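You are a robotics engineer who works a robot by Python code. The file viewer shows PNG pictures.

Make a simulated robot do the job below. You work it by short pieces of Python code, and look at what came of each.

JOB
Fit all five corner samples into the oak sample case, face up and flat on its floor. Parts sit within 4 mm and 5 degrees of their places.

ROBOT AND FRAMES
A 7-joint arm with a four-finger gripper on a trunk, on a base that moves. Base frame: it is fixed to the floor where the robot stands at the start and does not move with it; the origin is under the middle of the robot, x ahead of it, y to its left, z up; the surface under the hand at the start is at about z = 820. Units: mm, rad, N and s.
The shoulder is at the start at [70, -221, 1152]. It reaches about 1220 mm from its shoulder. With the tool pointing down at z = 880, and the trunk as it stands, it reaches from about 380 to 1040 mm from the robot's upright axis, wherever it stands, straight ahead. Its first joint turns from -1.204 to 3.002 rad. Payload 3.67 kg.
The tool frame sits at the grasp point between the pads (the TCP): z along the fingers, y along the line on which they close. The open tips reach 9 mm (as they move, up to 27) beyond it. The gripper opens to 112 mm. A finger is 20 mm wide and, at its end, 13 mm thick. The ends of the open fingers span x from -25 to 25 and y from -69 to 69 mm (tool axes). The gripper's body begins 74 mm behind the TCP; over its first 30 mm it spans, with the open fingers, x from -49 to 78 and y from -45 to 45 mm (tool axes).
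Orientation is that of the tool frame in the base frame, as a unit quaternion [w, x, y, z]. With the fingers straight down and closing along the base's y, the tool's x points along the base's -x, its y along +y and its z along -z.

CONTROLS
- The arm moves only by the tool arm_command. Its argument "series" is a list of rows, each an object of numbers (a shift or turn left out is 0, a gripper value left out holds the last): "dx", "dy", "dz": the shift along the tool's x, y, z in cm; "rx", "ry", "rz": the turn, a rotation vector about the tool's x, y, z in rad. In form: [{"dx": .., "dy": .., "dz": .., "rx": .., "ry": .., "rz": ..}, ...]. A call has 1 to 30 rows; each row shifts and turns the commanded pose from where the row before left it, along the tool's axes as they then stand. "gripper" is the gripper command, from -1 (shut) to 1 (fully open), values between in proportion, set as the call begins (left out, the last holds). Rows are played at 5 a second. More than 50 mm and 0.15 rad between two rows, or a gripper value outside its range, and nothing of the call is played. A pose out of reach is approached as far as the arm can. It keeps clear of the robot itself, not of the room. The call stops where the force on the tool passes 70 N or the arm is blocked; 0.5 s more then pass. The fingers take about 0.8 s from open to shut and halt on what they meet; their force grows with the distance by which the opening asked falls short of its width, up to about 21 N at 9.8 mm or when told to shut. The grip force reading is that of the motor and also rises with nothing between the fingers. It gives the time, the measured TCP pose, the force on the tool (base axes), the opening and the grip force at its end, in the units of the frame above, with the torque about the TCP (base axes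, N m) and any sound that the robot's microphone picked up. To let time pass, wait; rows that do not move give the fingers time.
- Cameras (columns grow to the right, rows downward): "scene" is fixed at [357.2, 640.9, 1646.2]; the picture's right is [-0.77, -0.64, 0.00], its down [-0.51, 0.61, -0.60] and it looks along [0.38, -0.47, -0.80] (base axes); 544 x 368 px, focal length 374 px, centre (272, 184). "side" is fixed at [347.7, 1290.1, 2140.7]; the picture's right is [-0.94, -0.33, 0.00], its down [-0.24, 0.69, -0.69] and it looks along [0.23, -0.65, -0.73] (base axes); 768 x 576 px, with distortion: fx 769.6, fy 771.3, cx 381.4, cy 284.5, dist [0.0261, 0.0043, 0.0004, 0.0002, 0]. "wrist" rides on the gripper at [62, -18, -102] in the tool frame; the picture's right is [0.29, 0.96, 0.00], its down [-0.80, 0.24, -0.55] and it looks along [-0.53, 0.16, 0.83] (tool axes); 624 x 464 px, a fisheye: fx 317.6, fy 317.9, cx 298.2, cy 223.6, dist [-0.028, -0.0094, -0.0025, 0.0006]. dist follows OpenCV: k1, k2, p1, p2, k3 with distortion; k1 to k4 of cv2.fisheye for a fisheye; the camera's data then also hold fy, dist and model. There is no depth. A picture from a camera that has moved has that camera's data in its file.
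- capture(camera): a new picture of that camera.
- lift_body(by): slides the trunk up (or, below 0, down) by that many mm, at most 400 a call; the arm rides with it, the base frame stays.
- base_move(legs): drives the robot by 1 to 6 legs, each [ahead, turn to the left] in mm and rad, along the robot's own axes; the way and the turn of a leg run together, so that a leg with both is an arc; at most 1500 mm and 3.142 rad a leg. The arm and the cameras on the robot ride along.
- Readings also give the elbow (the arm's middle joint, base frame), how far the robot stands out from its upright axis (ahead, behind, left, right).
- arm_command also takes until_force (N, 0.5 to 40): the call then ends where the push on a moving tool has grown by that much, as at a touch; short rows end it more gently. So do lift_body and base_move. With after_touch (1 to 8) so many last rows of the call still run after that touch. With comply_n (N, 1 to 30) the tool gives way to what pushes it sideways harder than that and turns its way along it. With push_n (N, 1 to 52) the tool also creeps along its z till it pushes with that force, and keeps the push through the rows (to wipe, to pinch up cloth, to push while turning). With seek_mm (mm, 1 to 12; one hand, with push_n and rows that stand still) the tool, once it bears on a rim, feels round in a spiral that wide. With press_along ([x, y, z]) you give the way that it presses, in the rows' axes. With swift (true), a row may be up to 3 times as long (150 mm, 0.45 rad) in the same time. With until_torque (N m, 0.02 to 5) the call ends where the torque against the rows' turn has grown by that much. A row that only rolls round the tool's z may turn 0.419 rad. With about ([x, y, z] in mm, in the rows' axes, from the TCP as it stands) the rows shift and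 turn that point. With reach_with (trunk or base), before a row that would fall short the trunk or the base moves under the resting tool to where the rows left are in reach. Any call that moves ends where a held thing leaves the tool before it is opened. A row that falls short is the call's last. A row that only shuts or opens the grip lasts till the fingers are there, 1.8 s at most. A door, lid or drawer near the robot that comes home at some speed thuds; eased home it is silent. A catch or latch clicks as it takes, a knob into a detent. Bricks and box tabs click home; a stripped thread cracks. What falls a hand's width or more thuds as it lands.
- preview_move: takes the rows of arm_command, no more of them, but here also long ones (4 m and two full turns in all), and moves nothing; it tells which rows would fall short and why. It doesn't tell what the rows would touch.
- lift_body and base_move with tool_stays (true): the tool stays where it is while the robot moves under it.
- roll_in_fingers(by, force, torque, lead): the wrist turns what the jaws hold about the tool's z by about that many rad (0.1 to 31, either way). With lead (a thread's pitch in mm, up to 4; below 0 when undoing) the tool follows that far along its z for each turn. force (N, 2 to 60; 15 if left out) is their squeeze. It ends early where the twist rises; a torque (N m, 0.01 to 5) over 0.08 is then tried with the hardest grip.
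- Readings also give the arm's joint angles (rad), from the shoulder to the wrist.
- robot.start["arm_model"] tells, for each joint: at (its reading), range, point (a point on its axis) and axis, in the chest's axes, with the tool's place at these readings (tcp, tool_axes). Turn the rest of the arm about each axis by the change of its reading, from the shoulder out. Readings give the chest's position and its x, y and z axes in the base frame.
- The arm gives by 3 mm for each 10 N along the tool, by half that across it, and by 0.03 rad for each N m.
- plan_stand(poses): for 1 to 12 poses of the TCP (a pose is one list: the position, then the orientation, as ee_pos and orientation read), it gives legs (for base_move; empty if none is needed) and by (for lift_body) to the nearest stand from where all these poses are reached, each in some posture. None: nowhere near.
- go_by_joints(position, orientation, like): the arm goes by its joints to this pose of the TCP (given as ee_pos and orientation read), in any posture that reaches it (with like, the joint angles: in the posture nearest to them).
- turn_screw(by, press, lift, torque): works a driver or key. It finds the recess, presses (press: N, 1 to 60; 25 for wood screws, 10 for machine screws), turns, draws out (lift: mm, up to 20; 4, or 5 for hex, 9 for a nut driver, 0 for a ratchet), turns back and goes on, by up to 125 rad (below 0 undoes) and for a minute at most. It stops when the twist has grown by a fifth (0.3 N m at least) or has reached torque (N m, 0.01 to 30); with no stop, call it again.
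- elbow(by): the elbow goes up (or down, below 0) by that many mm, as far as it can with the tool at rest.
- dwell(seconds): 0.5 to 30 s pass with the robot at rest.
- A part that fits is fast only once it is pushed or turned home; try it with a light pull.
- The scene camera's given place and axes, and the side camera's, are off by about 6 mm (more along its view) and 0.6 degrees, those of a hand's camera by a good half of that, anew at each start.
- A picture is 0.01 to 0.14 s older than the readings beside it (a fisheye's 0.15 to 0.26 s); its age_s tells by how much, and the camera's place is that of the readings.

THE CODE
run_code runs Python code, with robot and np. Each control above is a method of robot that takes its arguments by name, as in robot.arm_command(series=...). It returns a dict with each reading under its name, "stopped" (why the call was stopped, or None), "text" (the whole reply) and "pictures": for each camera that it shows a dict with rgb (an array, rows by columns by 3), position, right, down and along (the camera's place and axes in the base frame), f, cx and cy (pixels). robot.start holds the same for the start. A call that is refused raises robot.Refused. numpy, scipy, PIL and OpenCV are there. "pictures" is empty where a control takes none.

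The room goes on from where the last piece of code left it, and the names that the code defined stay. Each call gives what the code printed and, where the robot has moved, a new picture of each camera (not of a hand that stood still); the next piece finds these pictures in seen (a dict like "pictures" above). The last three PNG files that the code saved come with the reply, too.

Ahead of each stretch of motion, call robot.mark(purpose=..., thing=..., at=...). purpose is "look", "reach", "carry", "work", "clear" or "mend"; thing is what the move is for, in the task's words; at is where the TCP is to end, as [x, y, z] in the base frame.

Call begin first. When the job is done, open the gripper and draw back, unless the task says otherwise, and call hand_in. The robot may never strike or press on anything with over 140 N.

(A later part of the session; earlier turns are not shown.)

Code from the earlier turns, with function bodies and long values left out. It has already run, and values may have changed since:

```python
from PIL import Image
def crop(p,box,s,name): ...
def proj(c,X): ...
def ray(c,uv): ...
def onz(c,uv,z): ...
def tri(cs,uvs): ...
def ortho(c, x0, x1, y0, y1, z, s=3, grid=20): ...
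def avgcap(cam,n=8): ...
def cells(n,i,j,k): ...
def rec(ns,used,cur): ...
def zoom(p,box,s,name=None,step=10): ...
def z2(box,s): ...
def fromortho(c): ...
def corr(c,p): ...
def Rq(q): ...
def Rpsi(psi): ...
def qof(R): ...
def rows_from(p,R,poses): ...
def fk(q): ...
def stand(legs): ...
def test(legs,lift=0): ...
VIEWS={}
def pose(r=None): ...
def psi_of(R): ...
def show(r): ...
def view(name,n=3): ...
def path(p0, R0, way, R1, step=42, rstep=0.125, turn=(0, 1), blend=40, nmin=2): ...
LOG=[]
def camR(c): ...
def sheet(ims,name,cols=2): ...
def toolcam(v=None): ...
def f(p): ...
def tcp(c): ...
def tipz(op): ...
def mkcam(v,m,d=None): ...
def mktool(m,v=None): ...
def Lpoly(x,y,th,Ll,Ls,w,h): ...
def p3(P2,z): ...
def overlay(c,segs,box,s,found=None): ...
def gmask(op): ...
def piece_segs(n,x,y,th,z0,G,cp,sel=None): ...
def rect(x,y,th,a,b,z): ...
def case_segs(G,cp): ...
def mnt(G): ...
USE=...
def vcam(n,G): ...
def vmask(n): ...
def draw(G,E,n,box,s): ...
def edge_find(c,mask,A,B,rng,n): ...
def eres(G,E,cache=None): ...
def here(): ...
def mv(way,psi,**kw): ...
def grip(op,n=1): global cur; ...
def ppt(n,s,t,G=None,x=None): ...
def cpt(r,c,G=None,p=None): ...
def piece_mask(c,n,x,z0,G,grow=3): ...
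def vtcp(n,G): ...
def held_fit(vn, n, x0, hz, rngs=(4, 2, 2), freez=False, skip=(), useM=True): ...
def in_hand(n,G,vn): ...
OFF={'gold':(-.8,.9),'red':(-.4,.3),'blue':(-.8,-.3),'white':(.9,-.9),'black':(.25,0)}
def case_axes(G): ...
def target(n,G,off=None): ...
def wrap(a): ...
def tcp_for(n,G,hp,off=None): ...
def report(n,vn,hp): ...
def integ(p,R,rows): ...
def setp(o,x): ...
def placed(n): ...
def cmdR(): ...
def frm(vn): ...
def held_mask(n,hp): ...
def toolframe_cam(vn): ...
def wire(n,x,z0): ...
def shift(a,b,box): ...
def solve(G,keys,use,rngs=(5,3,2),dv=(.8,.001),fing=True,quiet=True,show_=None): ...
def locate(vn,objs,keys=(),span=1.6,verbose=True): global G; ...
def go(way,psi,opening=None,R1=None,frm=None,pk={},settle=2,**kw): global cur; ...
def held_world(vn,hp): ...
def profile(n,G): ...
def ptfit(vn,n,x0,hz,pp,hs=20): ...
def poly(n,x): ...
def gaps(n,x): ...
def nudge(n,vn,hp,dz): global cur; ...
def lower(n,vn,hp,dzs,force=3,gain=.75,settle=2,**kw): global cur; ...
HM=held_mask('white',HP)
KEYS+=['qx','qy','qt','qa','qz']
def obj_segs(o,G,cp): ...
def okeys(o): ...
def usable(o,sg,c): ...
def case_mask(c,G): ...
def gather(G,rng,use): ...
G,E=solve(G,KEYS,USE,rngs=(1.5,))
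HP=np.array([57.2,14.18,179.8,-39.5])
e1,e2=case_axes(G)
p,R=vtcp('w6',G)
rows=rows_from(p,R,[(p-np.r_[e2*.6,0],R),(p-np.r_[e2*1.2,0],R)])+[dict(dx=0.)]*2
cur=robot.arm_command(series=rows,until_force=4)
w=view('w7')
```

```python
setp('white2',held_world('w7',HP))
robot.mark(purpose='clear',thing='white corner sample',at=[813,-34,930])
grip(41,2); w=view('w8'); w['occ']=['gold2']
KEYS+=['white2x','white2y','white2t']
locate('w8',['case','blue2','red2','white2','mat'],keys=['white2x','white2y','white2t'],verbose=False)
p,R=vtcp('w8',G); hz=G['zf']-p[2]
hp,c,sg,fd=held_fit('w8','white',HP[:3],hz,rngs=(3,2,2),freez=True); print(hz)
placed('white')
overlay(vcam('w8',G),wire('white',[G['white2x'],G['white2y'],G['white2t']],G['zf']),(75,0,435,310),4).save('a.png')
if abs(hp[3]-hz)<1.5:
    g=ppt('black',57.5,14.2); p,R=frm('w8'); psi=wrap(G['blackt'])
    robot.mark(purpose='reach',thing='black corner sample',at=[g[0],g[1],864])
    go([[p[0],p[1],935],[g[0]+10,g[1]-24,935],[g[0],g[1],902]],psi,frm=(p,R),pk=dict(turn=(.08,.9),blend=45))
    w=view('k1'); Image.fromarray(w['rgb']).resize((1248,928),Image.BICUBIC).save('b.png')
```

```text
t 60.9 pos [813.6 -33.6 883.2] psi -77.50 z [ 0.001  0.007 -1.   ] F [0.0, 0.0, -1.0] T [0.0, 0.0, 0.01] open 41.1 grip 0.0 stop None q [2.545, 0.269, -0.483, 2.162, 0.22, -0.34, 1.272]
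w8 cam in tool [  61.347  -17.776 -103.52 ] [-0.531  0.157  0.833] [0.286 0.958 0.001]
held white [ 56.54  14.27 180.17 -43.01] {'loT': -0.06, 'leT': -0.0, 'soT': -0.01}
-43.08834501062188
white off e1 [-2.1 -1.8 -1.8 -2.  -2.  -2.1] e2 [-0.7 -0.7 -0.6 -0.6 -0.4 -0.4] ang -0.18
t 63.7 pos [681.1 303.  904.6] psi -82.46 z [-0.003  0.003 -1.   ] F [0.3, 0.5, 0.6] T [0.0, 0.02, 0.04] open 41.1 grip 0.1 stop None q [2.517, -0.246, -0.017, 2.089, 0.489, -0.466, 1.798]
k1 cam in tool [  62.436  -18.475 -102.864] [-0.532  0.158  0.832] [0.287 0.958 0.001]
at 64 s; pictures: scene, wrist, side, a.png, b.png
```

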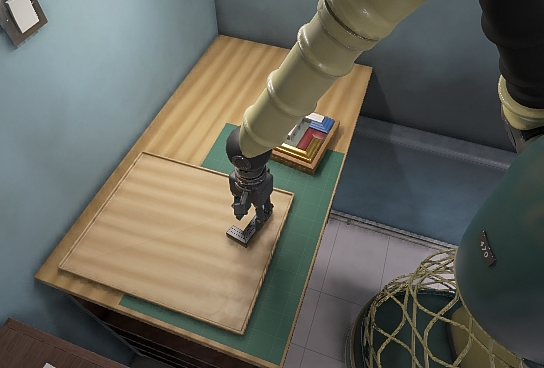

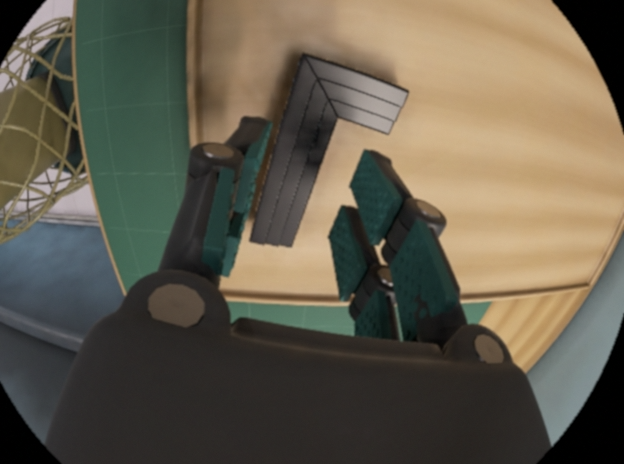

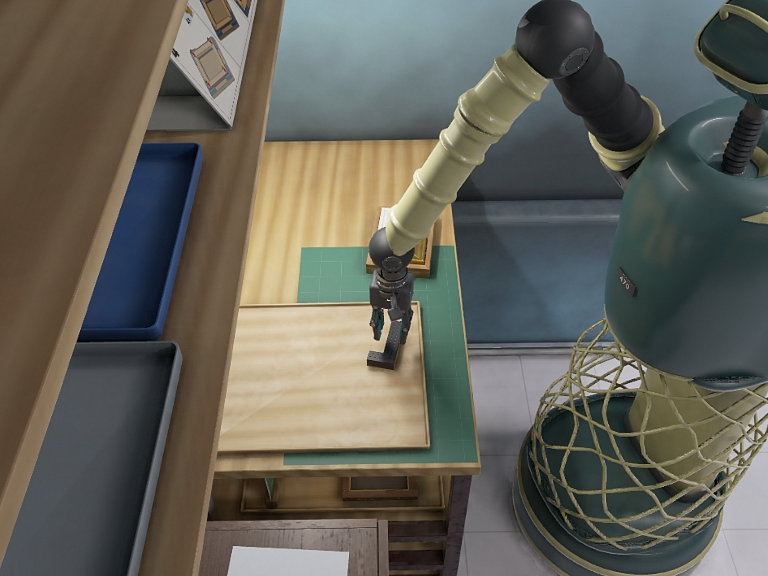

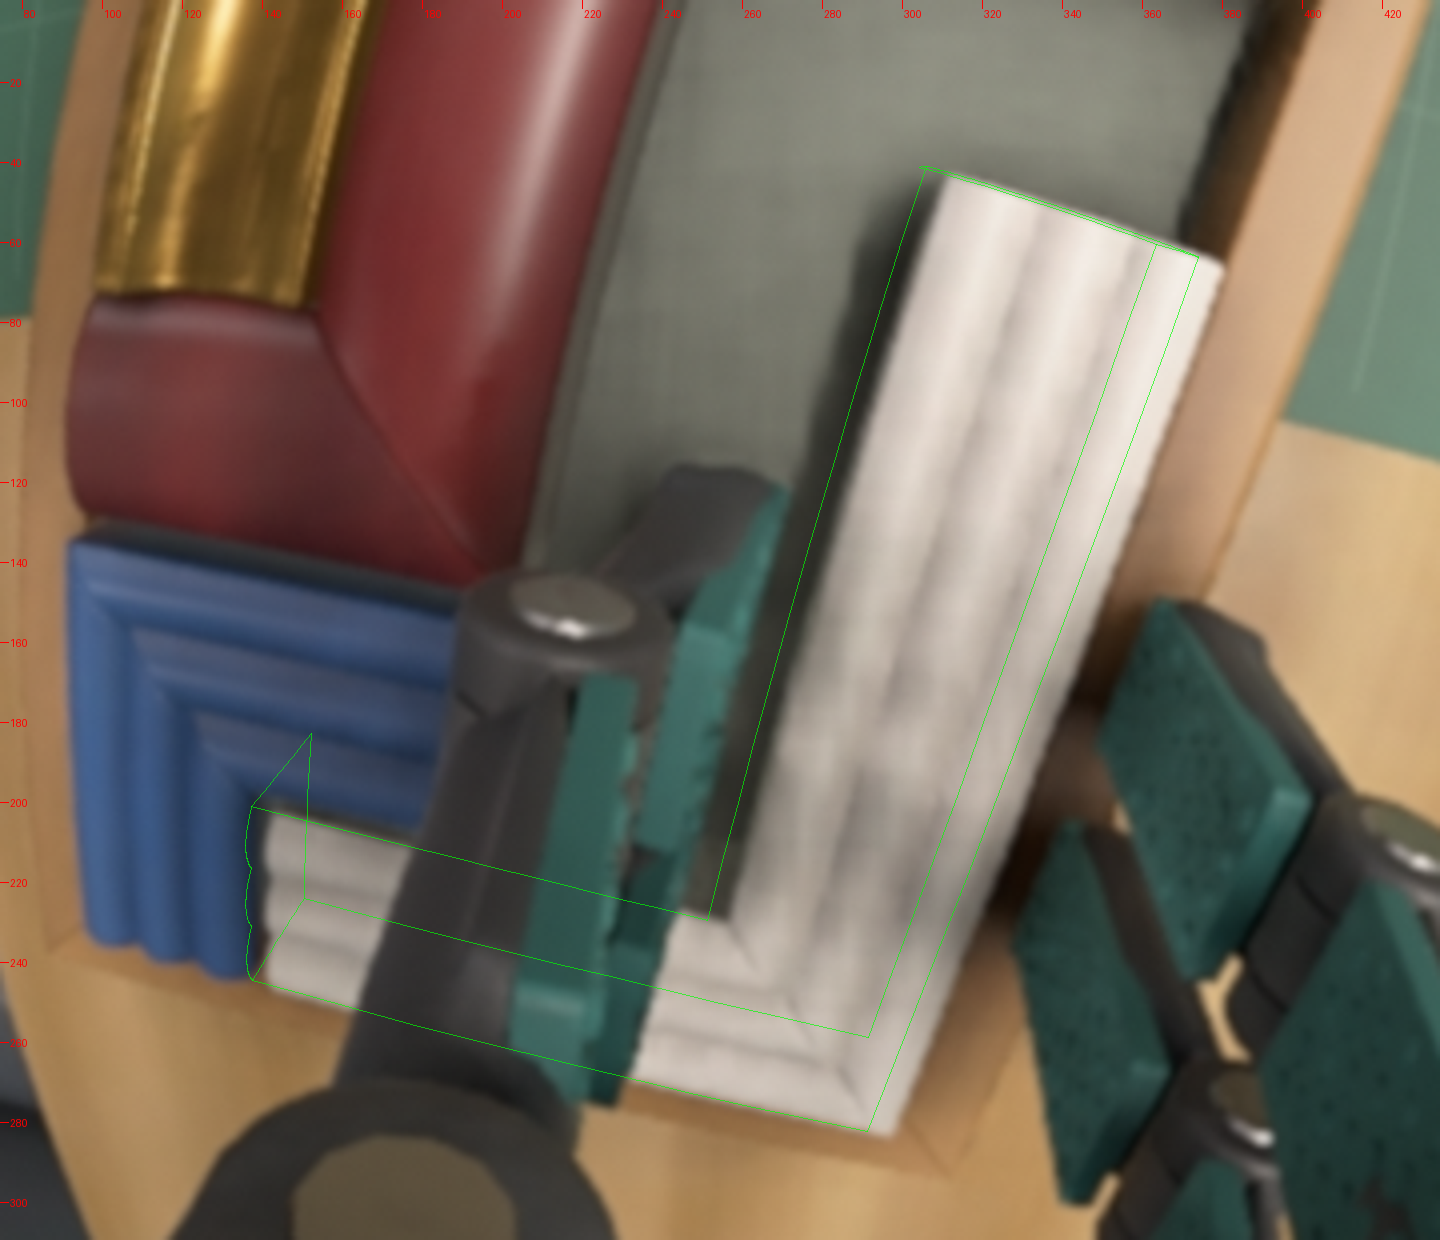

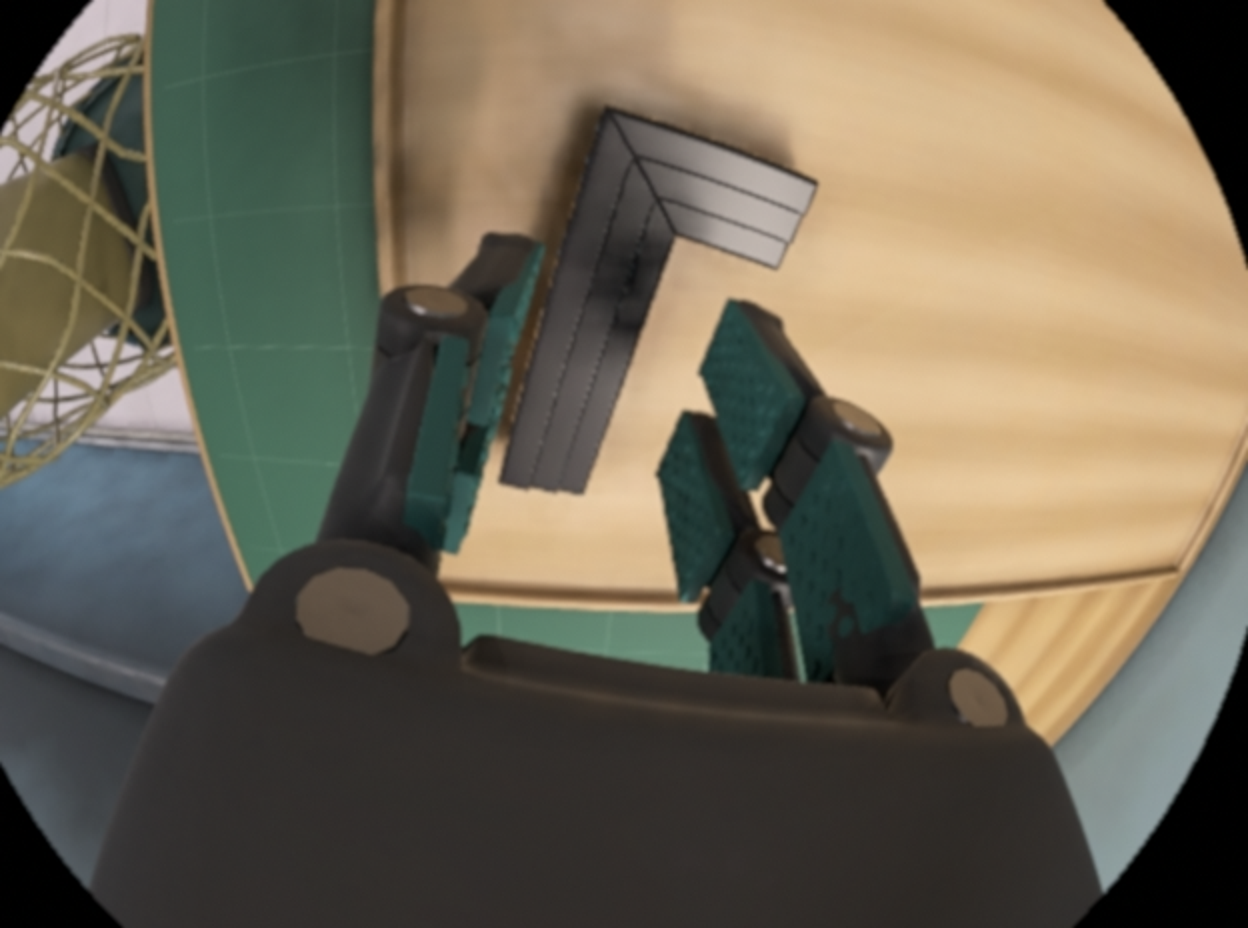

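```python
setp('white2',held_world('w8',[56.5,14.27,180.17,hz])); VIEWS['w8']['occ']=['gold2','white2']
KEYS=[k for k in KEYS if not k.startswith('white2')]
locate('w8',['case','blue2','red2','mat'],verbose=False); setp('white2',held_world('w8',[56.5,14.27,180.17,hz])); placed('white')
_prof2=profile
def profile(n,G):
    if n=='black':
        s=np.linspace(0,1,25);H=G['H']; return s,np.where(s<.4,H,np.where(s<.72,H-G['bev']/2,H-G['bev']))
    return _prof2(n,G)
locate('k1',['black','mat'],span=1.); print(in_hand('black',G,'k1'))
h=in_hand('black',G,'k1'); hp,c,sg,fd=held_fit('k1','black',h[:3],h[3],rngs=(3,2,2),freez=True)
overlay(c,wire('black',hp[:3],hp[3]),(230,40,420,260),5,fd).save('a.png')
OFF['black']=(.3,-.6); gaps('black',target('black',G))
```

```text
white off e1 [1.  0.6 0.6 0.9 0.9 1. ] e2 [-0.6 -0.6 -0.7 -0.7 -0.9 -0.9] ang 0.20
[(np.float64(29.7), [1.4, 0.9, 0.4]), (np.float64(27.8), [1.6, -0.6, 0.2]), (np.float64(13.0), [0.4, -0.7, 0.0]), (np.float64(12.8), [0.2, 0.7, 0.3]), (np.float64(12.5), [0.3, 0.7, 0.1])]
[-55.1   -15.474  -0.045 -80.001]
held black [-54.92 -15.43  -0.04 -80.57] {'liT': -0.0, 'leT': 0.03, 'siT': -0.06, 'seT': 0.06}
gaps {'gold': 2.38, 'white': 1.77, 'red': 2.0, 'blue': 2.74, 'back': 2.74}
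at 64 s; pictures: a.png
```

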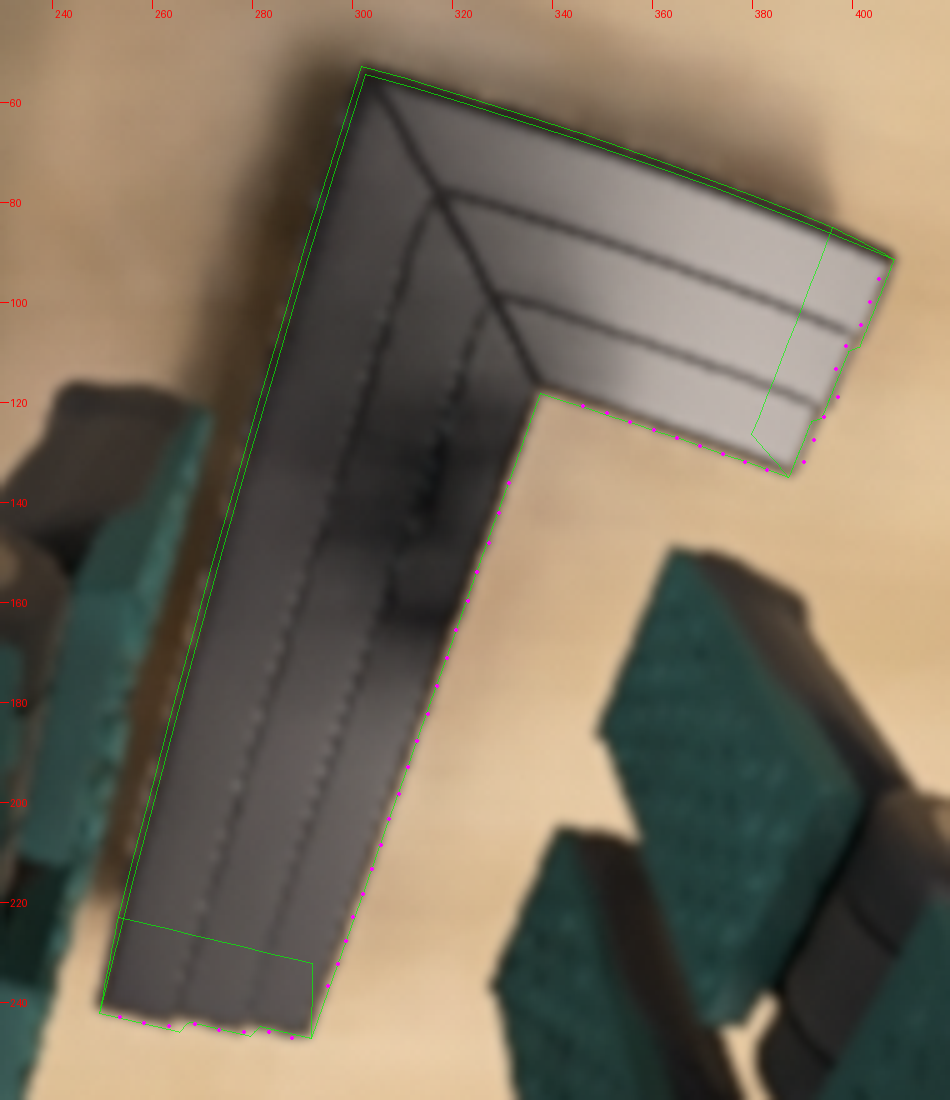

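```python
setp('black',held_world('k1',hp)); g=ppt('black',57.5,14.2); p,R=frm('k1'); z=p[2]+hp[3]+40; psi=wrap(G['blackt']); print(g,z)
go([[g[0],g[1],884],[g[0],g[1],z]],psi,frm=(p,R),pk=dict(step=18,turn=(0,.6),blend=10),settle=2)
w=view('k2'); hp,c,sg,fd=held_fit('k2','black',[-57.5,-14.2,0],-39.5,rngs=(6,3,2),freez=True)
if -40.6<hp[3]<-37 and hp[0]<-55:
    grip(0); w=view('k3'); hp,c,sg,fd=held_fit('k3','black',[hp[0],-14.2,0],hp[3],rngs=(4,2,2),freez=True)
overlay(c,wire('black',hp[:3],hp[3]),(220,40,460,310),4,fd).save('a.png')
```

```text
[680.12  301.912] 863.4929714428305
t 65.1 pos [680.1 299.8 863. ] psi -82.46 z [-0.003  0.003 -1.   ] F [0.7, -0.4, 0.1] T [0.02, -0.03, 0.01] open 41.1 grip 0.1 stop None q [2.445, -0.229, -0.009, 2.089, 0.504, -0.389, 1.777]
k2 cam in tool [  63.206  -19.689 -104.359] [-0.53   0.158  0.833] [0.286 0.958 0.   ]
held black [-59.82 -13.18  -0.3  -38.73] {'liT': 0.23, 'leT': 0.2, 'soT': 0.44, 'siT': -0.85, 'seT': -0.2}
t 65.7 pos [680.1 299.8 862.9] psi -82.62 z [ 0.004  0.007 -1.   ] F [-0.5, -0.7, -0.2] T [0.02, 0.01, -0.01] open 29.1 grip 20.7 stop None q [2.447, -0.225, -0.007, 2.094, 0.506, -0.379, 1.775]
k3 cam in tool [  62.448  -19.247 -103.27 ] [-0.53   0.159  0.833] [0.29  0.957 0.002]
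held black [-59.43 -13.49  -0.39 -38.35] {'liT': 0.15, 'leT': 0.33, 'soT': 0.35, 'siT': -0.5, 'seT': -0.7}
at 66 s; pictures: scene, wrist, side, a.png
```

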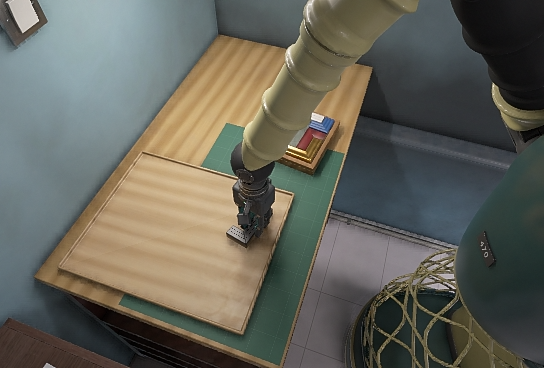

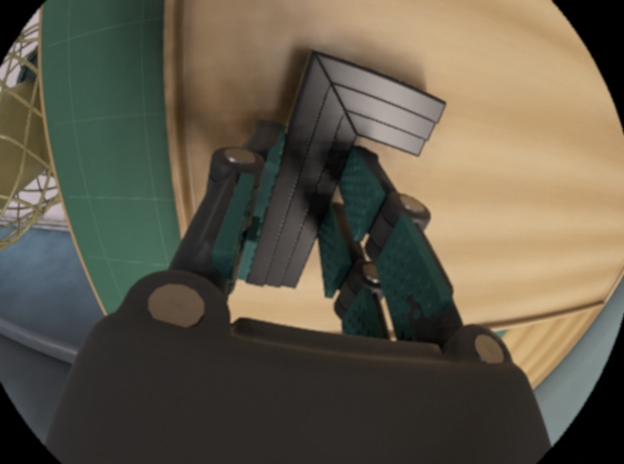

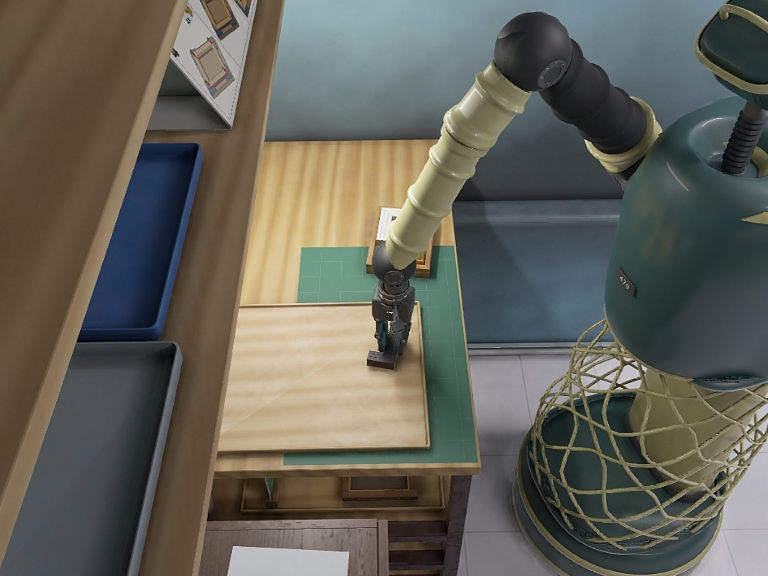

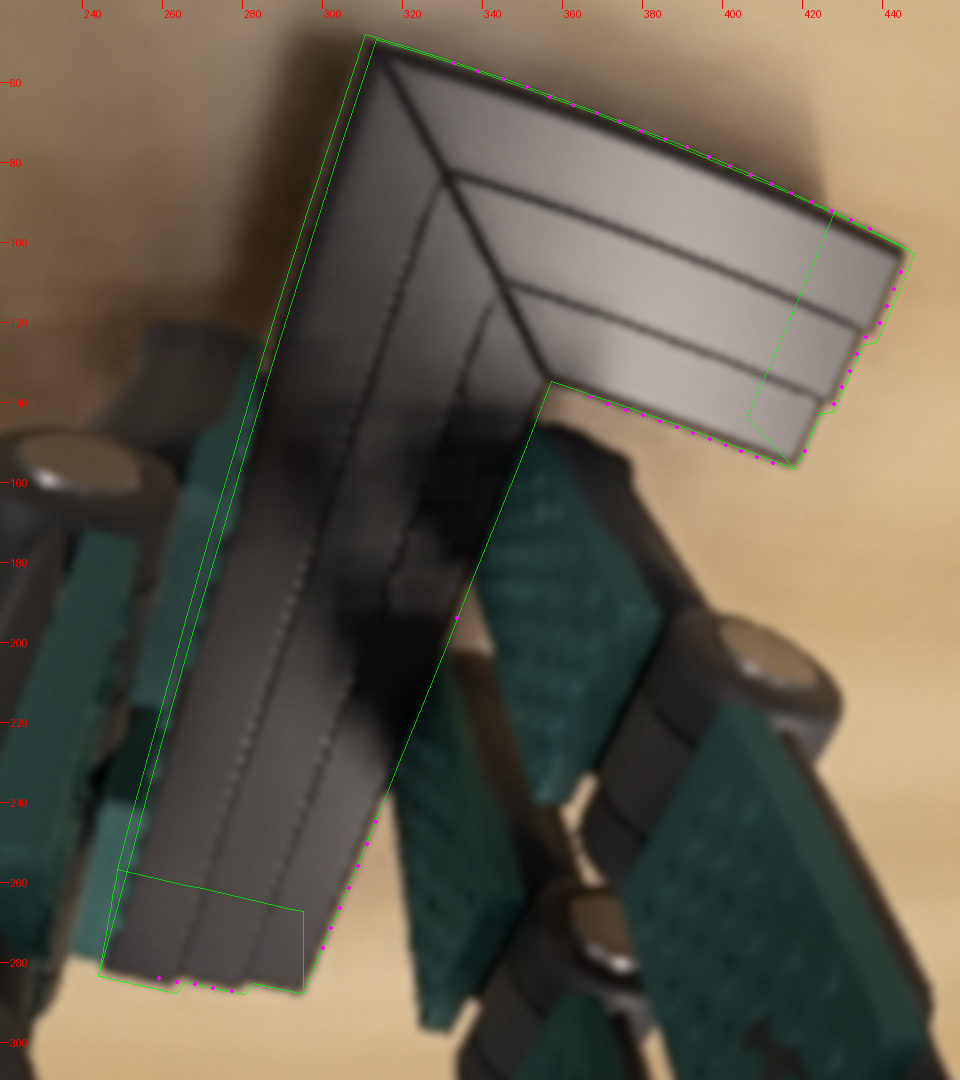

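```python
HP=np.array([-59.4,-14.0,-.15,-38.5]); OFF['black']=(.25,-.45)
xy,psi=tcp_for('black',G,HP); print(xy,psi); gaps('black',target('black',G))
robot.mark(purpose='carry',thing='black corner sample',at=[xy[0],xy[1],891])
p,R=frm('k3')
go([[p[0],p[1],932],[xy[0]-6,xy[1]+20,932],[xy[0],xy[1],908]],psi,frm=(p,R),pk=dict(turn=(.1,.88),blend=42,step=36))
w=view('k4'); Image.fromarray(w['rgb']).resize((1248,928),Image.BICUBIC).save('b.png')
overlay(toolframe_cam('k4'),wire('black',HP[:3],HP[3]),(220,40,460,310),4).save('a.png')
print(shift('k3','k4',(320,70,400,125)),shift('k3','k4',(400,105,435,140)))
```

```text
[776.526  -8.476] -77.47416445572782
gaps {'gold': 2.23, 'white': 1.92, 'red': 1.95, 'blue': 2.69, 'back': 2.79}
t 68.6 pos [777.   -8.3 907.4] psi -77.82 z [ 0.004  0.002 -1.   ] F [0.0, 0.7, -0.1] T [-0.03, 0.02, 0.04] open 29.1 grip 20.9 stop None q [2.613, 0.215, -0.445, 2.246, 0.166, -0.332, 1.382]
k4 cam in tool [  61.624  -18.7   -103.224] [-0.529  0.158  0.834] [0.288 0.958 0.001]
(array([ 0.29, -0.17]), 0.973) (array([1.05, 0.33]), 0.846)
at 69 s; pictures: scene, wrist, side, b.png, a.png
```

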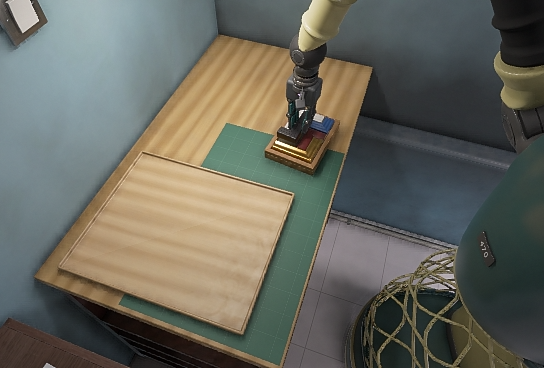

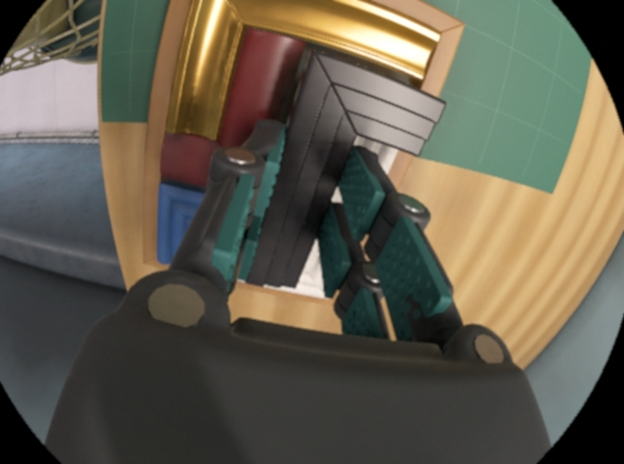

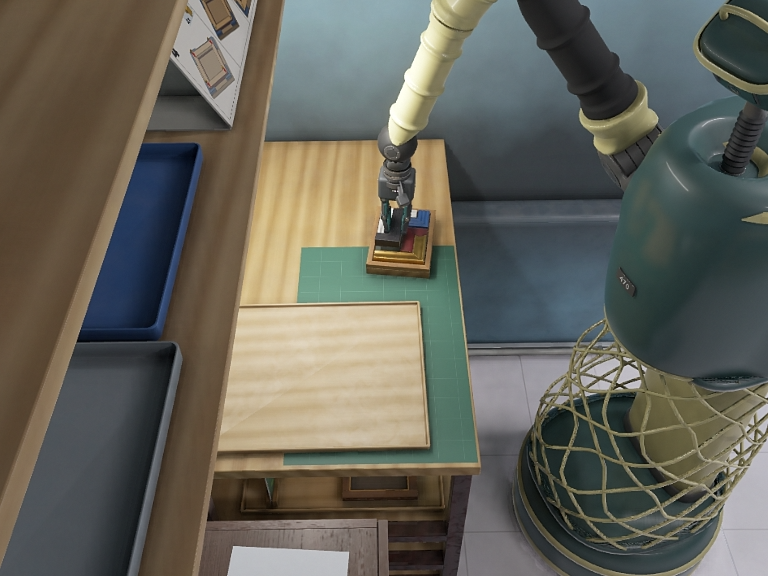

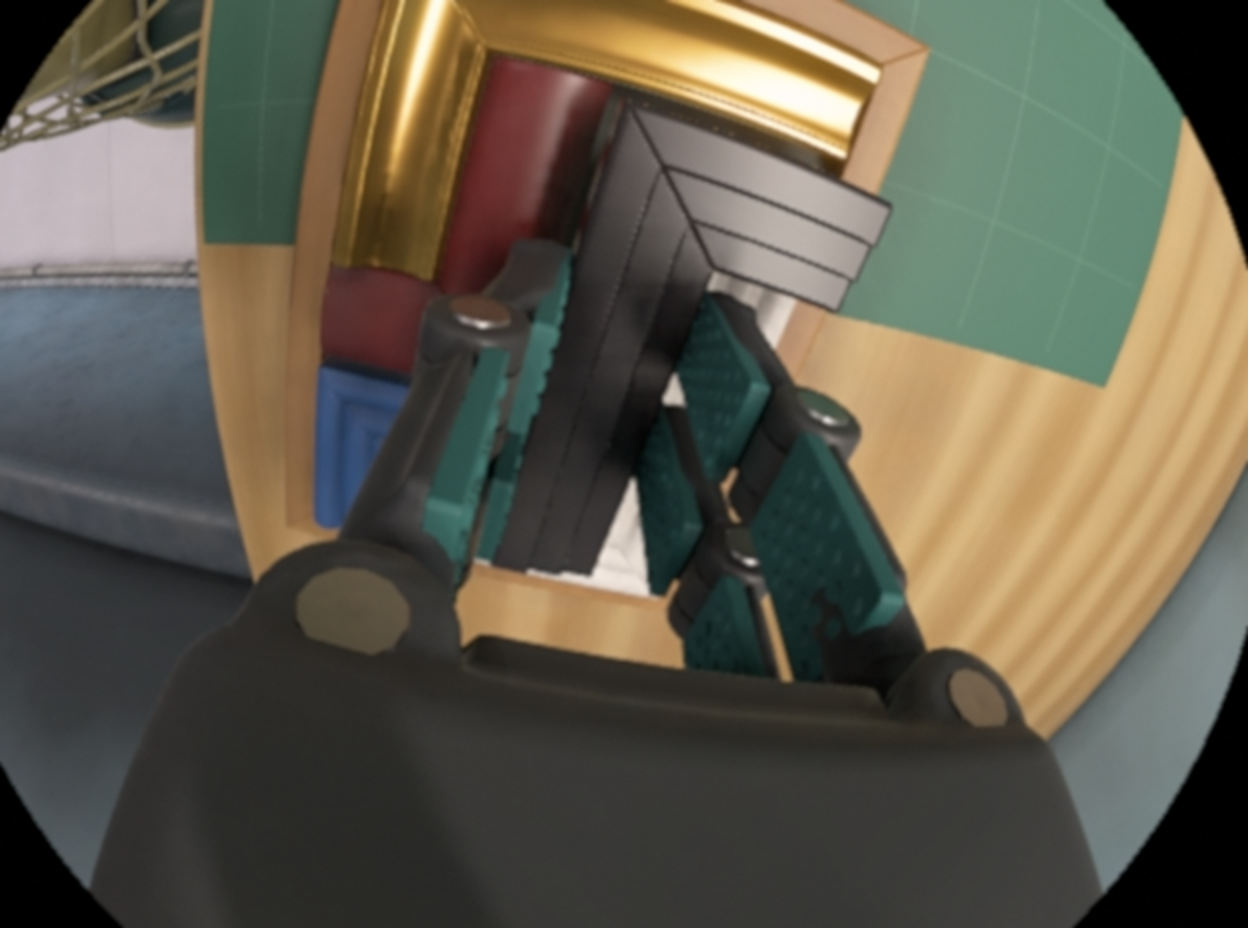

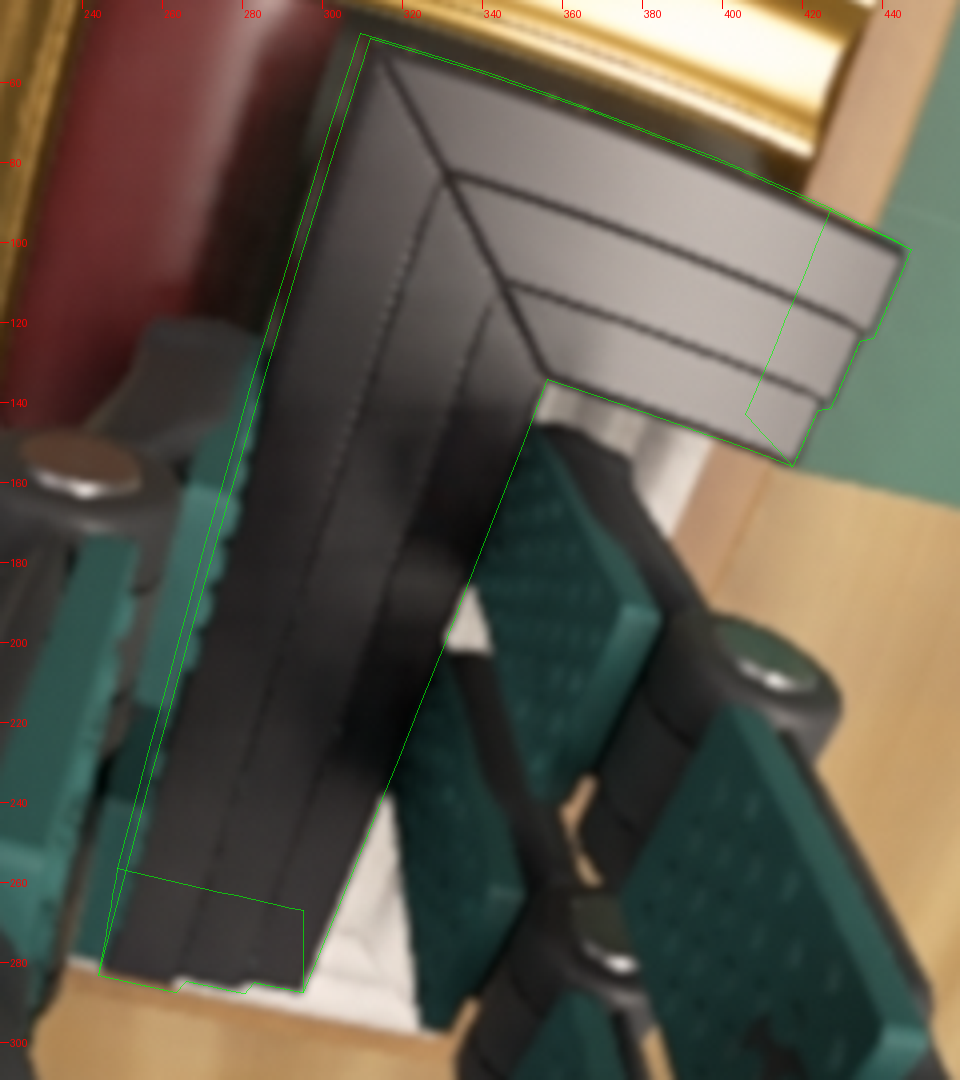

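```python
HP=np.array([-59.25,-13.9,-.15,-38.6]); HM=held_mask('black',HP); w=VIEWS['k4']; w['extra']=HM; w['occ']=['gold2','white2','red2','blue2']
locate('k4',['case','blue2','mat']); report('black','k4',HP); gaps('black',held_world('k4',HP))
_,E=solve(G,[],{'k4':USE['k4']},rngs=(1.5,),fing=False)
def allwire(ns): return sum([wire(n,[G[n+'2x'],G[n+'2y'],G[n+'2t']],G['zf']) for n in ns],[])
c=vcam('k4',G)
overlay(c,allwire(['gold','white','red'])+[obj_segs(o,G,c['position'])[k][:2] for m,o,k,*_ in E],(130,0,490,310),4,[tuple(u) for e in E for u in e[4]]).save('a.png')
```

```text
[(np.float64(56.4), [0.5, -1.3, 0.3]), (np.float64(54.5), [0.5, -1.3, 0.3]), (np.float64(54.4), [0.5, -1.3, 0.3]), (np.float64(42.8), [0.3, -1.2, 0.3]), (np.float64(14.9), [0.5, 0.3, -0.4])]
err e1 -0.44 e2 -1.00 psi -0.32  bottom above rim 15.77 floor 29.00 tilt [0.001 0.004] tcp [776.129  -9.581 906.874]
gaps {'gold': 3.14, 'white': 0.67, 'red': 1.85, 'blue': 1.93, 'back': 2.89}

k4 62 med 0.11 [ 0.519 -1.293  0.304 -0.023 -0.054  0.094]
at 69 s; pictures: a.png
```

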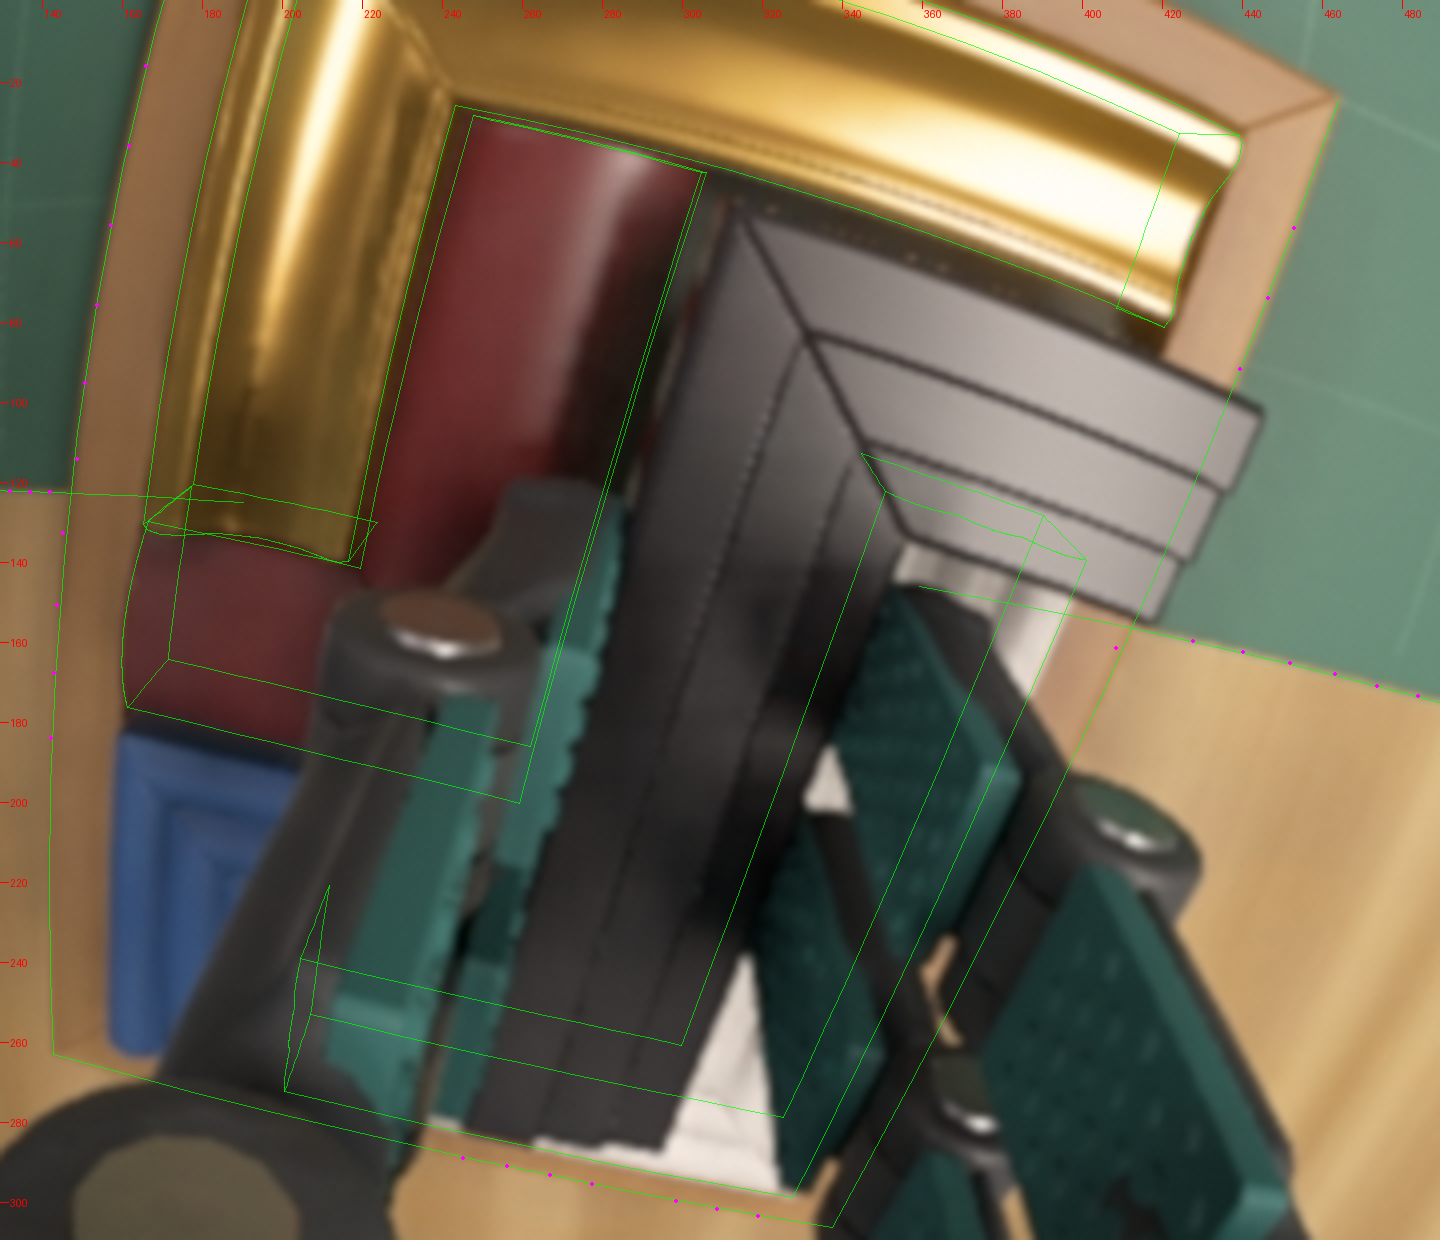

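```python
OFF['black']=(.25,-.3)
lower('black','k4',HP,[1,2.3,2.3],force=4,gain=.7)
w=view('k5'); w['extra']=HM; w['occ']=['gold2','white2','red2','blue2']
locate('k5',['case','blue2','mat']); report('black','k5',HP); gaps('black',held_world('k5',HP))
```

```text
t 69.8 pos [776.1  -8.7 902. ] psi -77.34 z [ 0.003  0.003 -1.   ] F [-0.2, -0.1, 0.5] T [0.02, -0.01, -0.02] open 29.1 grip 20.9 stop None q [2.602, 0.22, -0.44, 2.243, 0.166, -0.323, 1.377]
k5 cam in tool [  62.885  -17.482 -103.498] [-0.53   0.161  0.833] [ 0.288  0.958 -0.002]
[(np.float64(56.7), [-0.1, -0.8, 0.0]), (np.float64(56.5), [-0.1, -0.8, 0.0]), (np.float64(56.3), [-0.1, -0.8, 0.0]), (np.float64(55.8), [-0.0, -0.7, 0.1]), (np.float64(46.6), [0.2, -0.7, -0.1])]
err e1 -0.31 e2 0.44 psi 0.18  bottom above rim 10.52 floor 23.75 tilt [0.002 0.004] tcp [775.892  -8.005 901.623]
gaps {'gold': 1.68, 'white': 2.48, 'red': 1.46, 'blue': 2.54, 'back': 3.19}
at 70 s; pictures: scene, wrist, side
```

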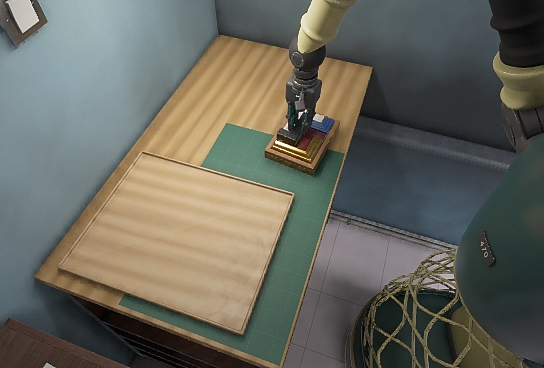

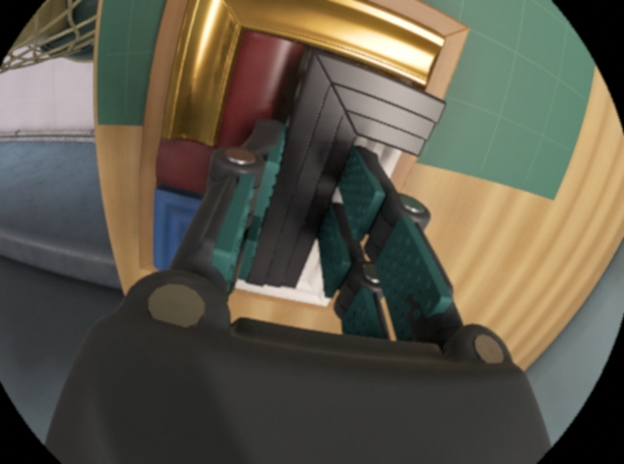

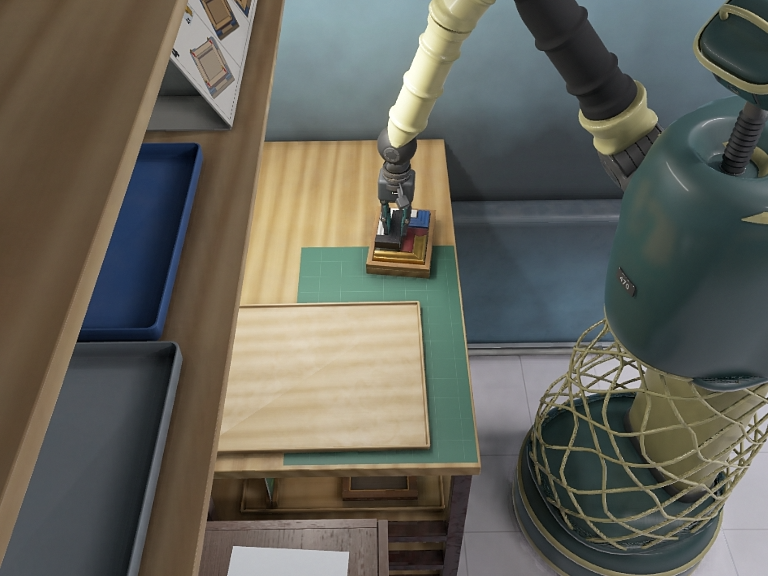

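```python
p,R=vtcp('k5',G); e1,e2=case_axes(G); d=np.r_[e1*.25-e2*.15,0]
rows=rows_from(p,R,[(p+d-[0,0,z],R) for z in np.cumsum([2.5,3,2.3,1.6,1.2,1,.9,.8])])+[dict(dx=0.)]*2
cur=robot.arm_command(series=rows,until_force=3); show(cur); LOG.append((rows,{},None))
w=view('k6'); w['extra']=HM; w['occ']=['gold2','white2','red2','blue2']
locate('k6',['case','blue2','mat']); report('black','k6',HP); gaps('black',held_world('k6',HP))
print(shift('k5','k6',(320,70,400,125)))
overlay(toolframe_cam('k6'),wire('black',HP[:3],HP[3]),(130,0,490,320),4).save('a.png')
```

```text
t 71.7 pos [777.3  -8.9 890.7] psi -77.34 z [ 0.001  0.004 -1.   ] F [0.7, 0.0, -0.3] T [0.0, -0.02, 0.01] open 29.1 grip 20.6 stop stopped in row 7: the force on the tool changed by as much as was asked; the commanded pose now lies on the row's line, as far along as the tool got q [2.583, 0.23, -0.435, 2.241, 0.168, -0.304, 1.374]
k6 cam in tool [  61.162  -17.419 -104.185] [-0.533  0.161  0.831] [0.289 0.957 0.   ]
[(np.float64(54.4), [-0.8, 1.1, -0.0]), (np.float64(50.6), [-0.8, 1.1, 0.0]), (np.float64(50.6), [-0.8, 1.1, -0.0]), (np.float64(44.8), [-0.6, 0.9, 0.0]), (np.float64(34.6), [1.0, 1.3, -1.3])]
err e1 0.65 e2 -0.26 psi 0.20  bottom above rim 0.12 floor 13.36 tilt [0.002 0.003] tcp [776.977  -8.417 891.228]
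gaps {'gold': 2.39, 'white': 1.54, 'red': 2.39, 'blue': 3.5, 'back': 2.25}
(array([-0.1 , -0.18]), 0.986)
at 72 s; pictures: scene, wrist, side, a.png
```

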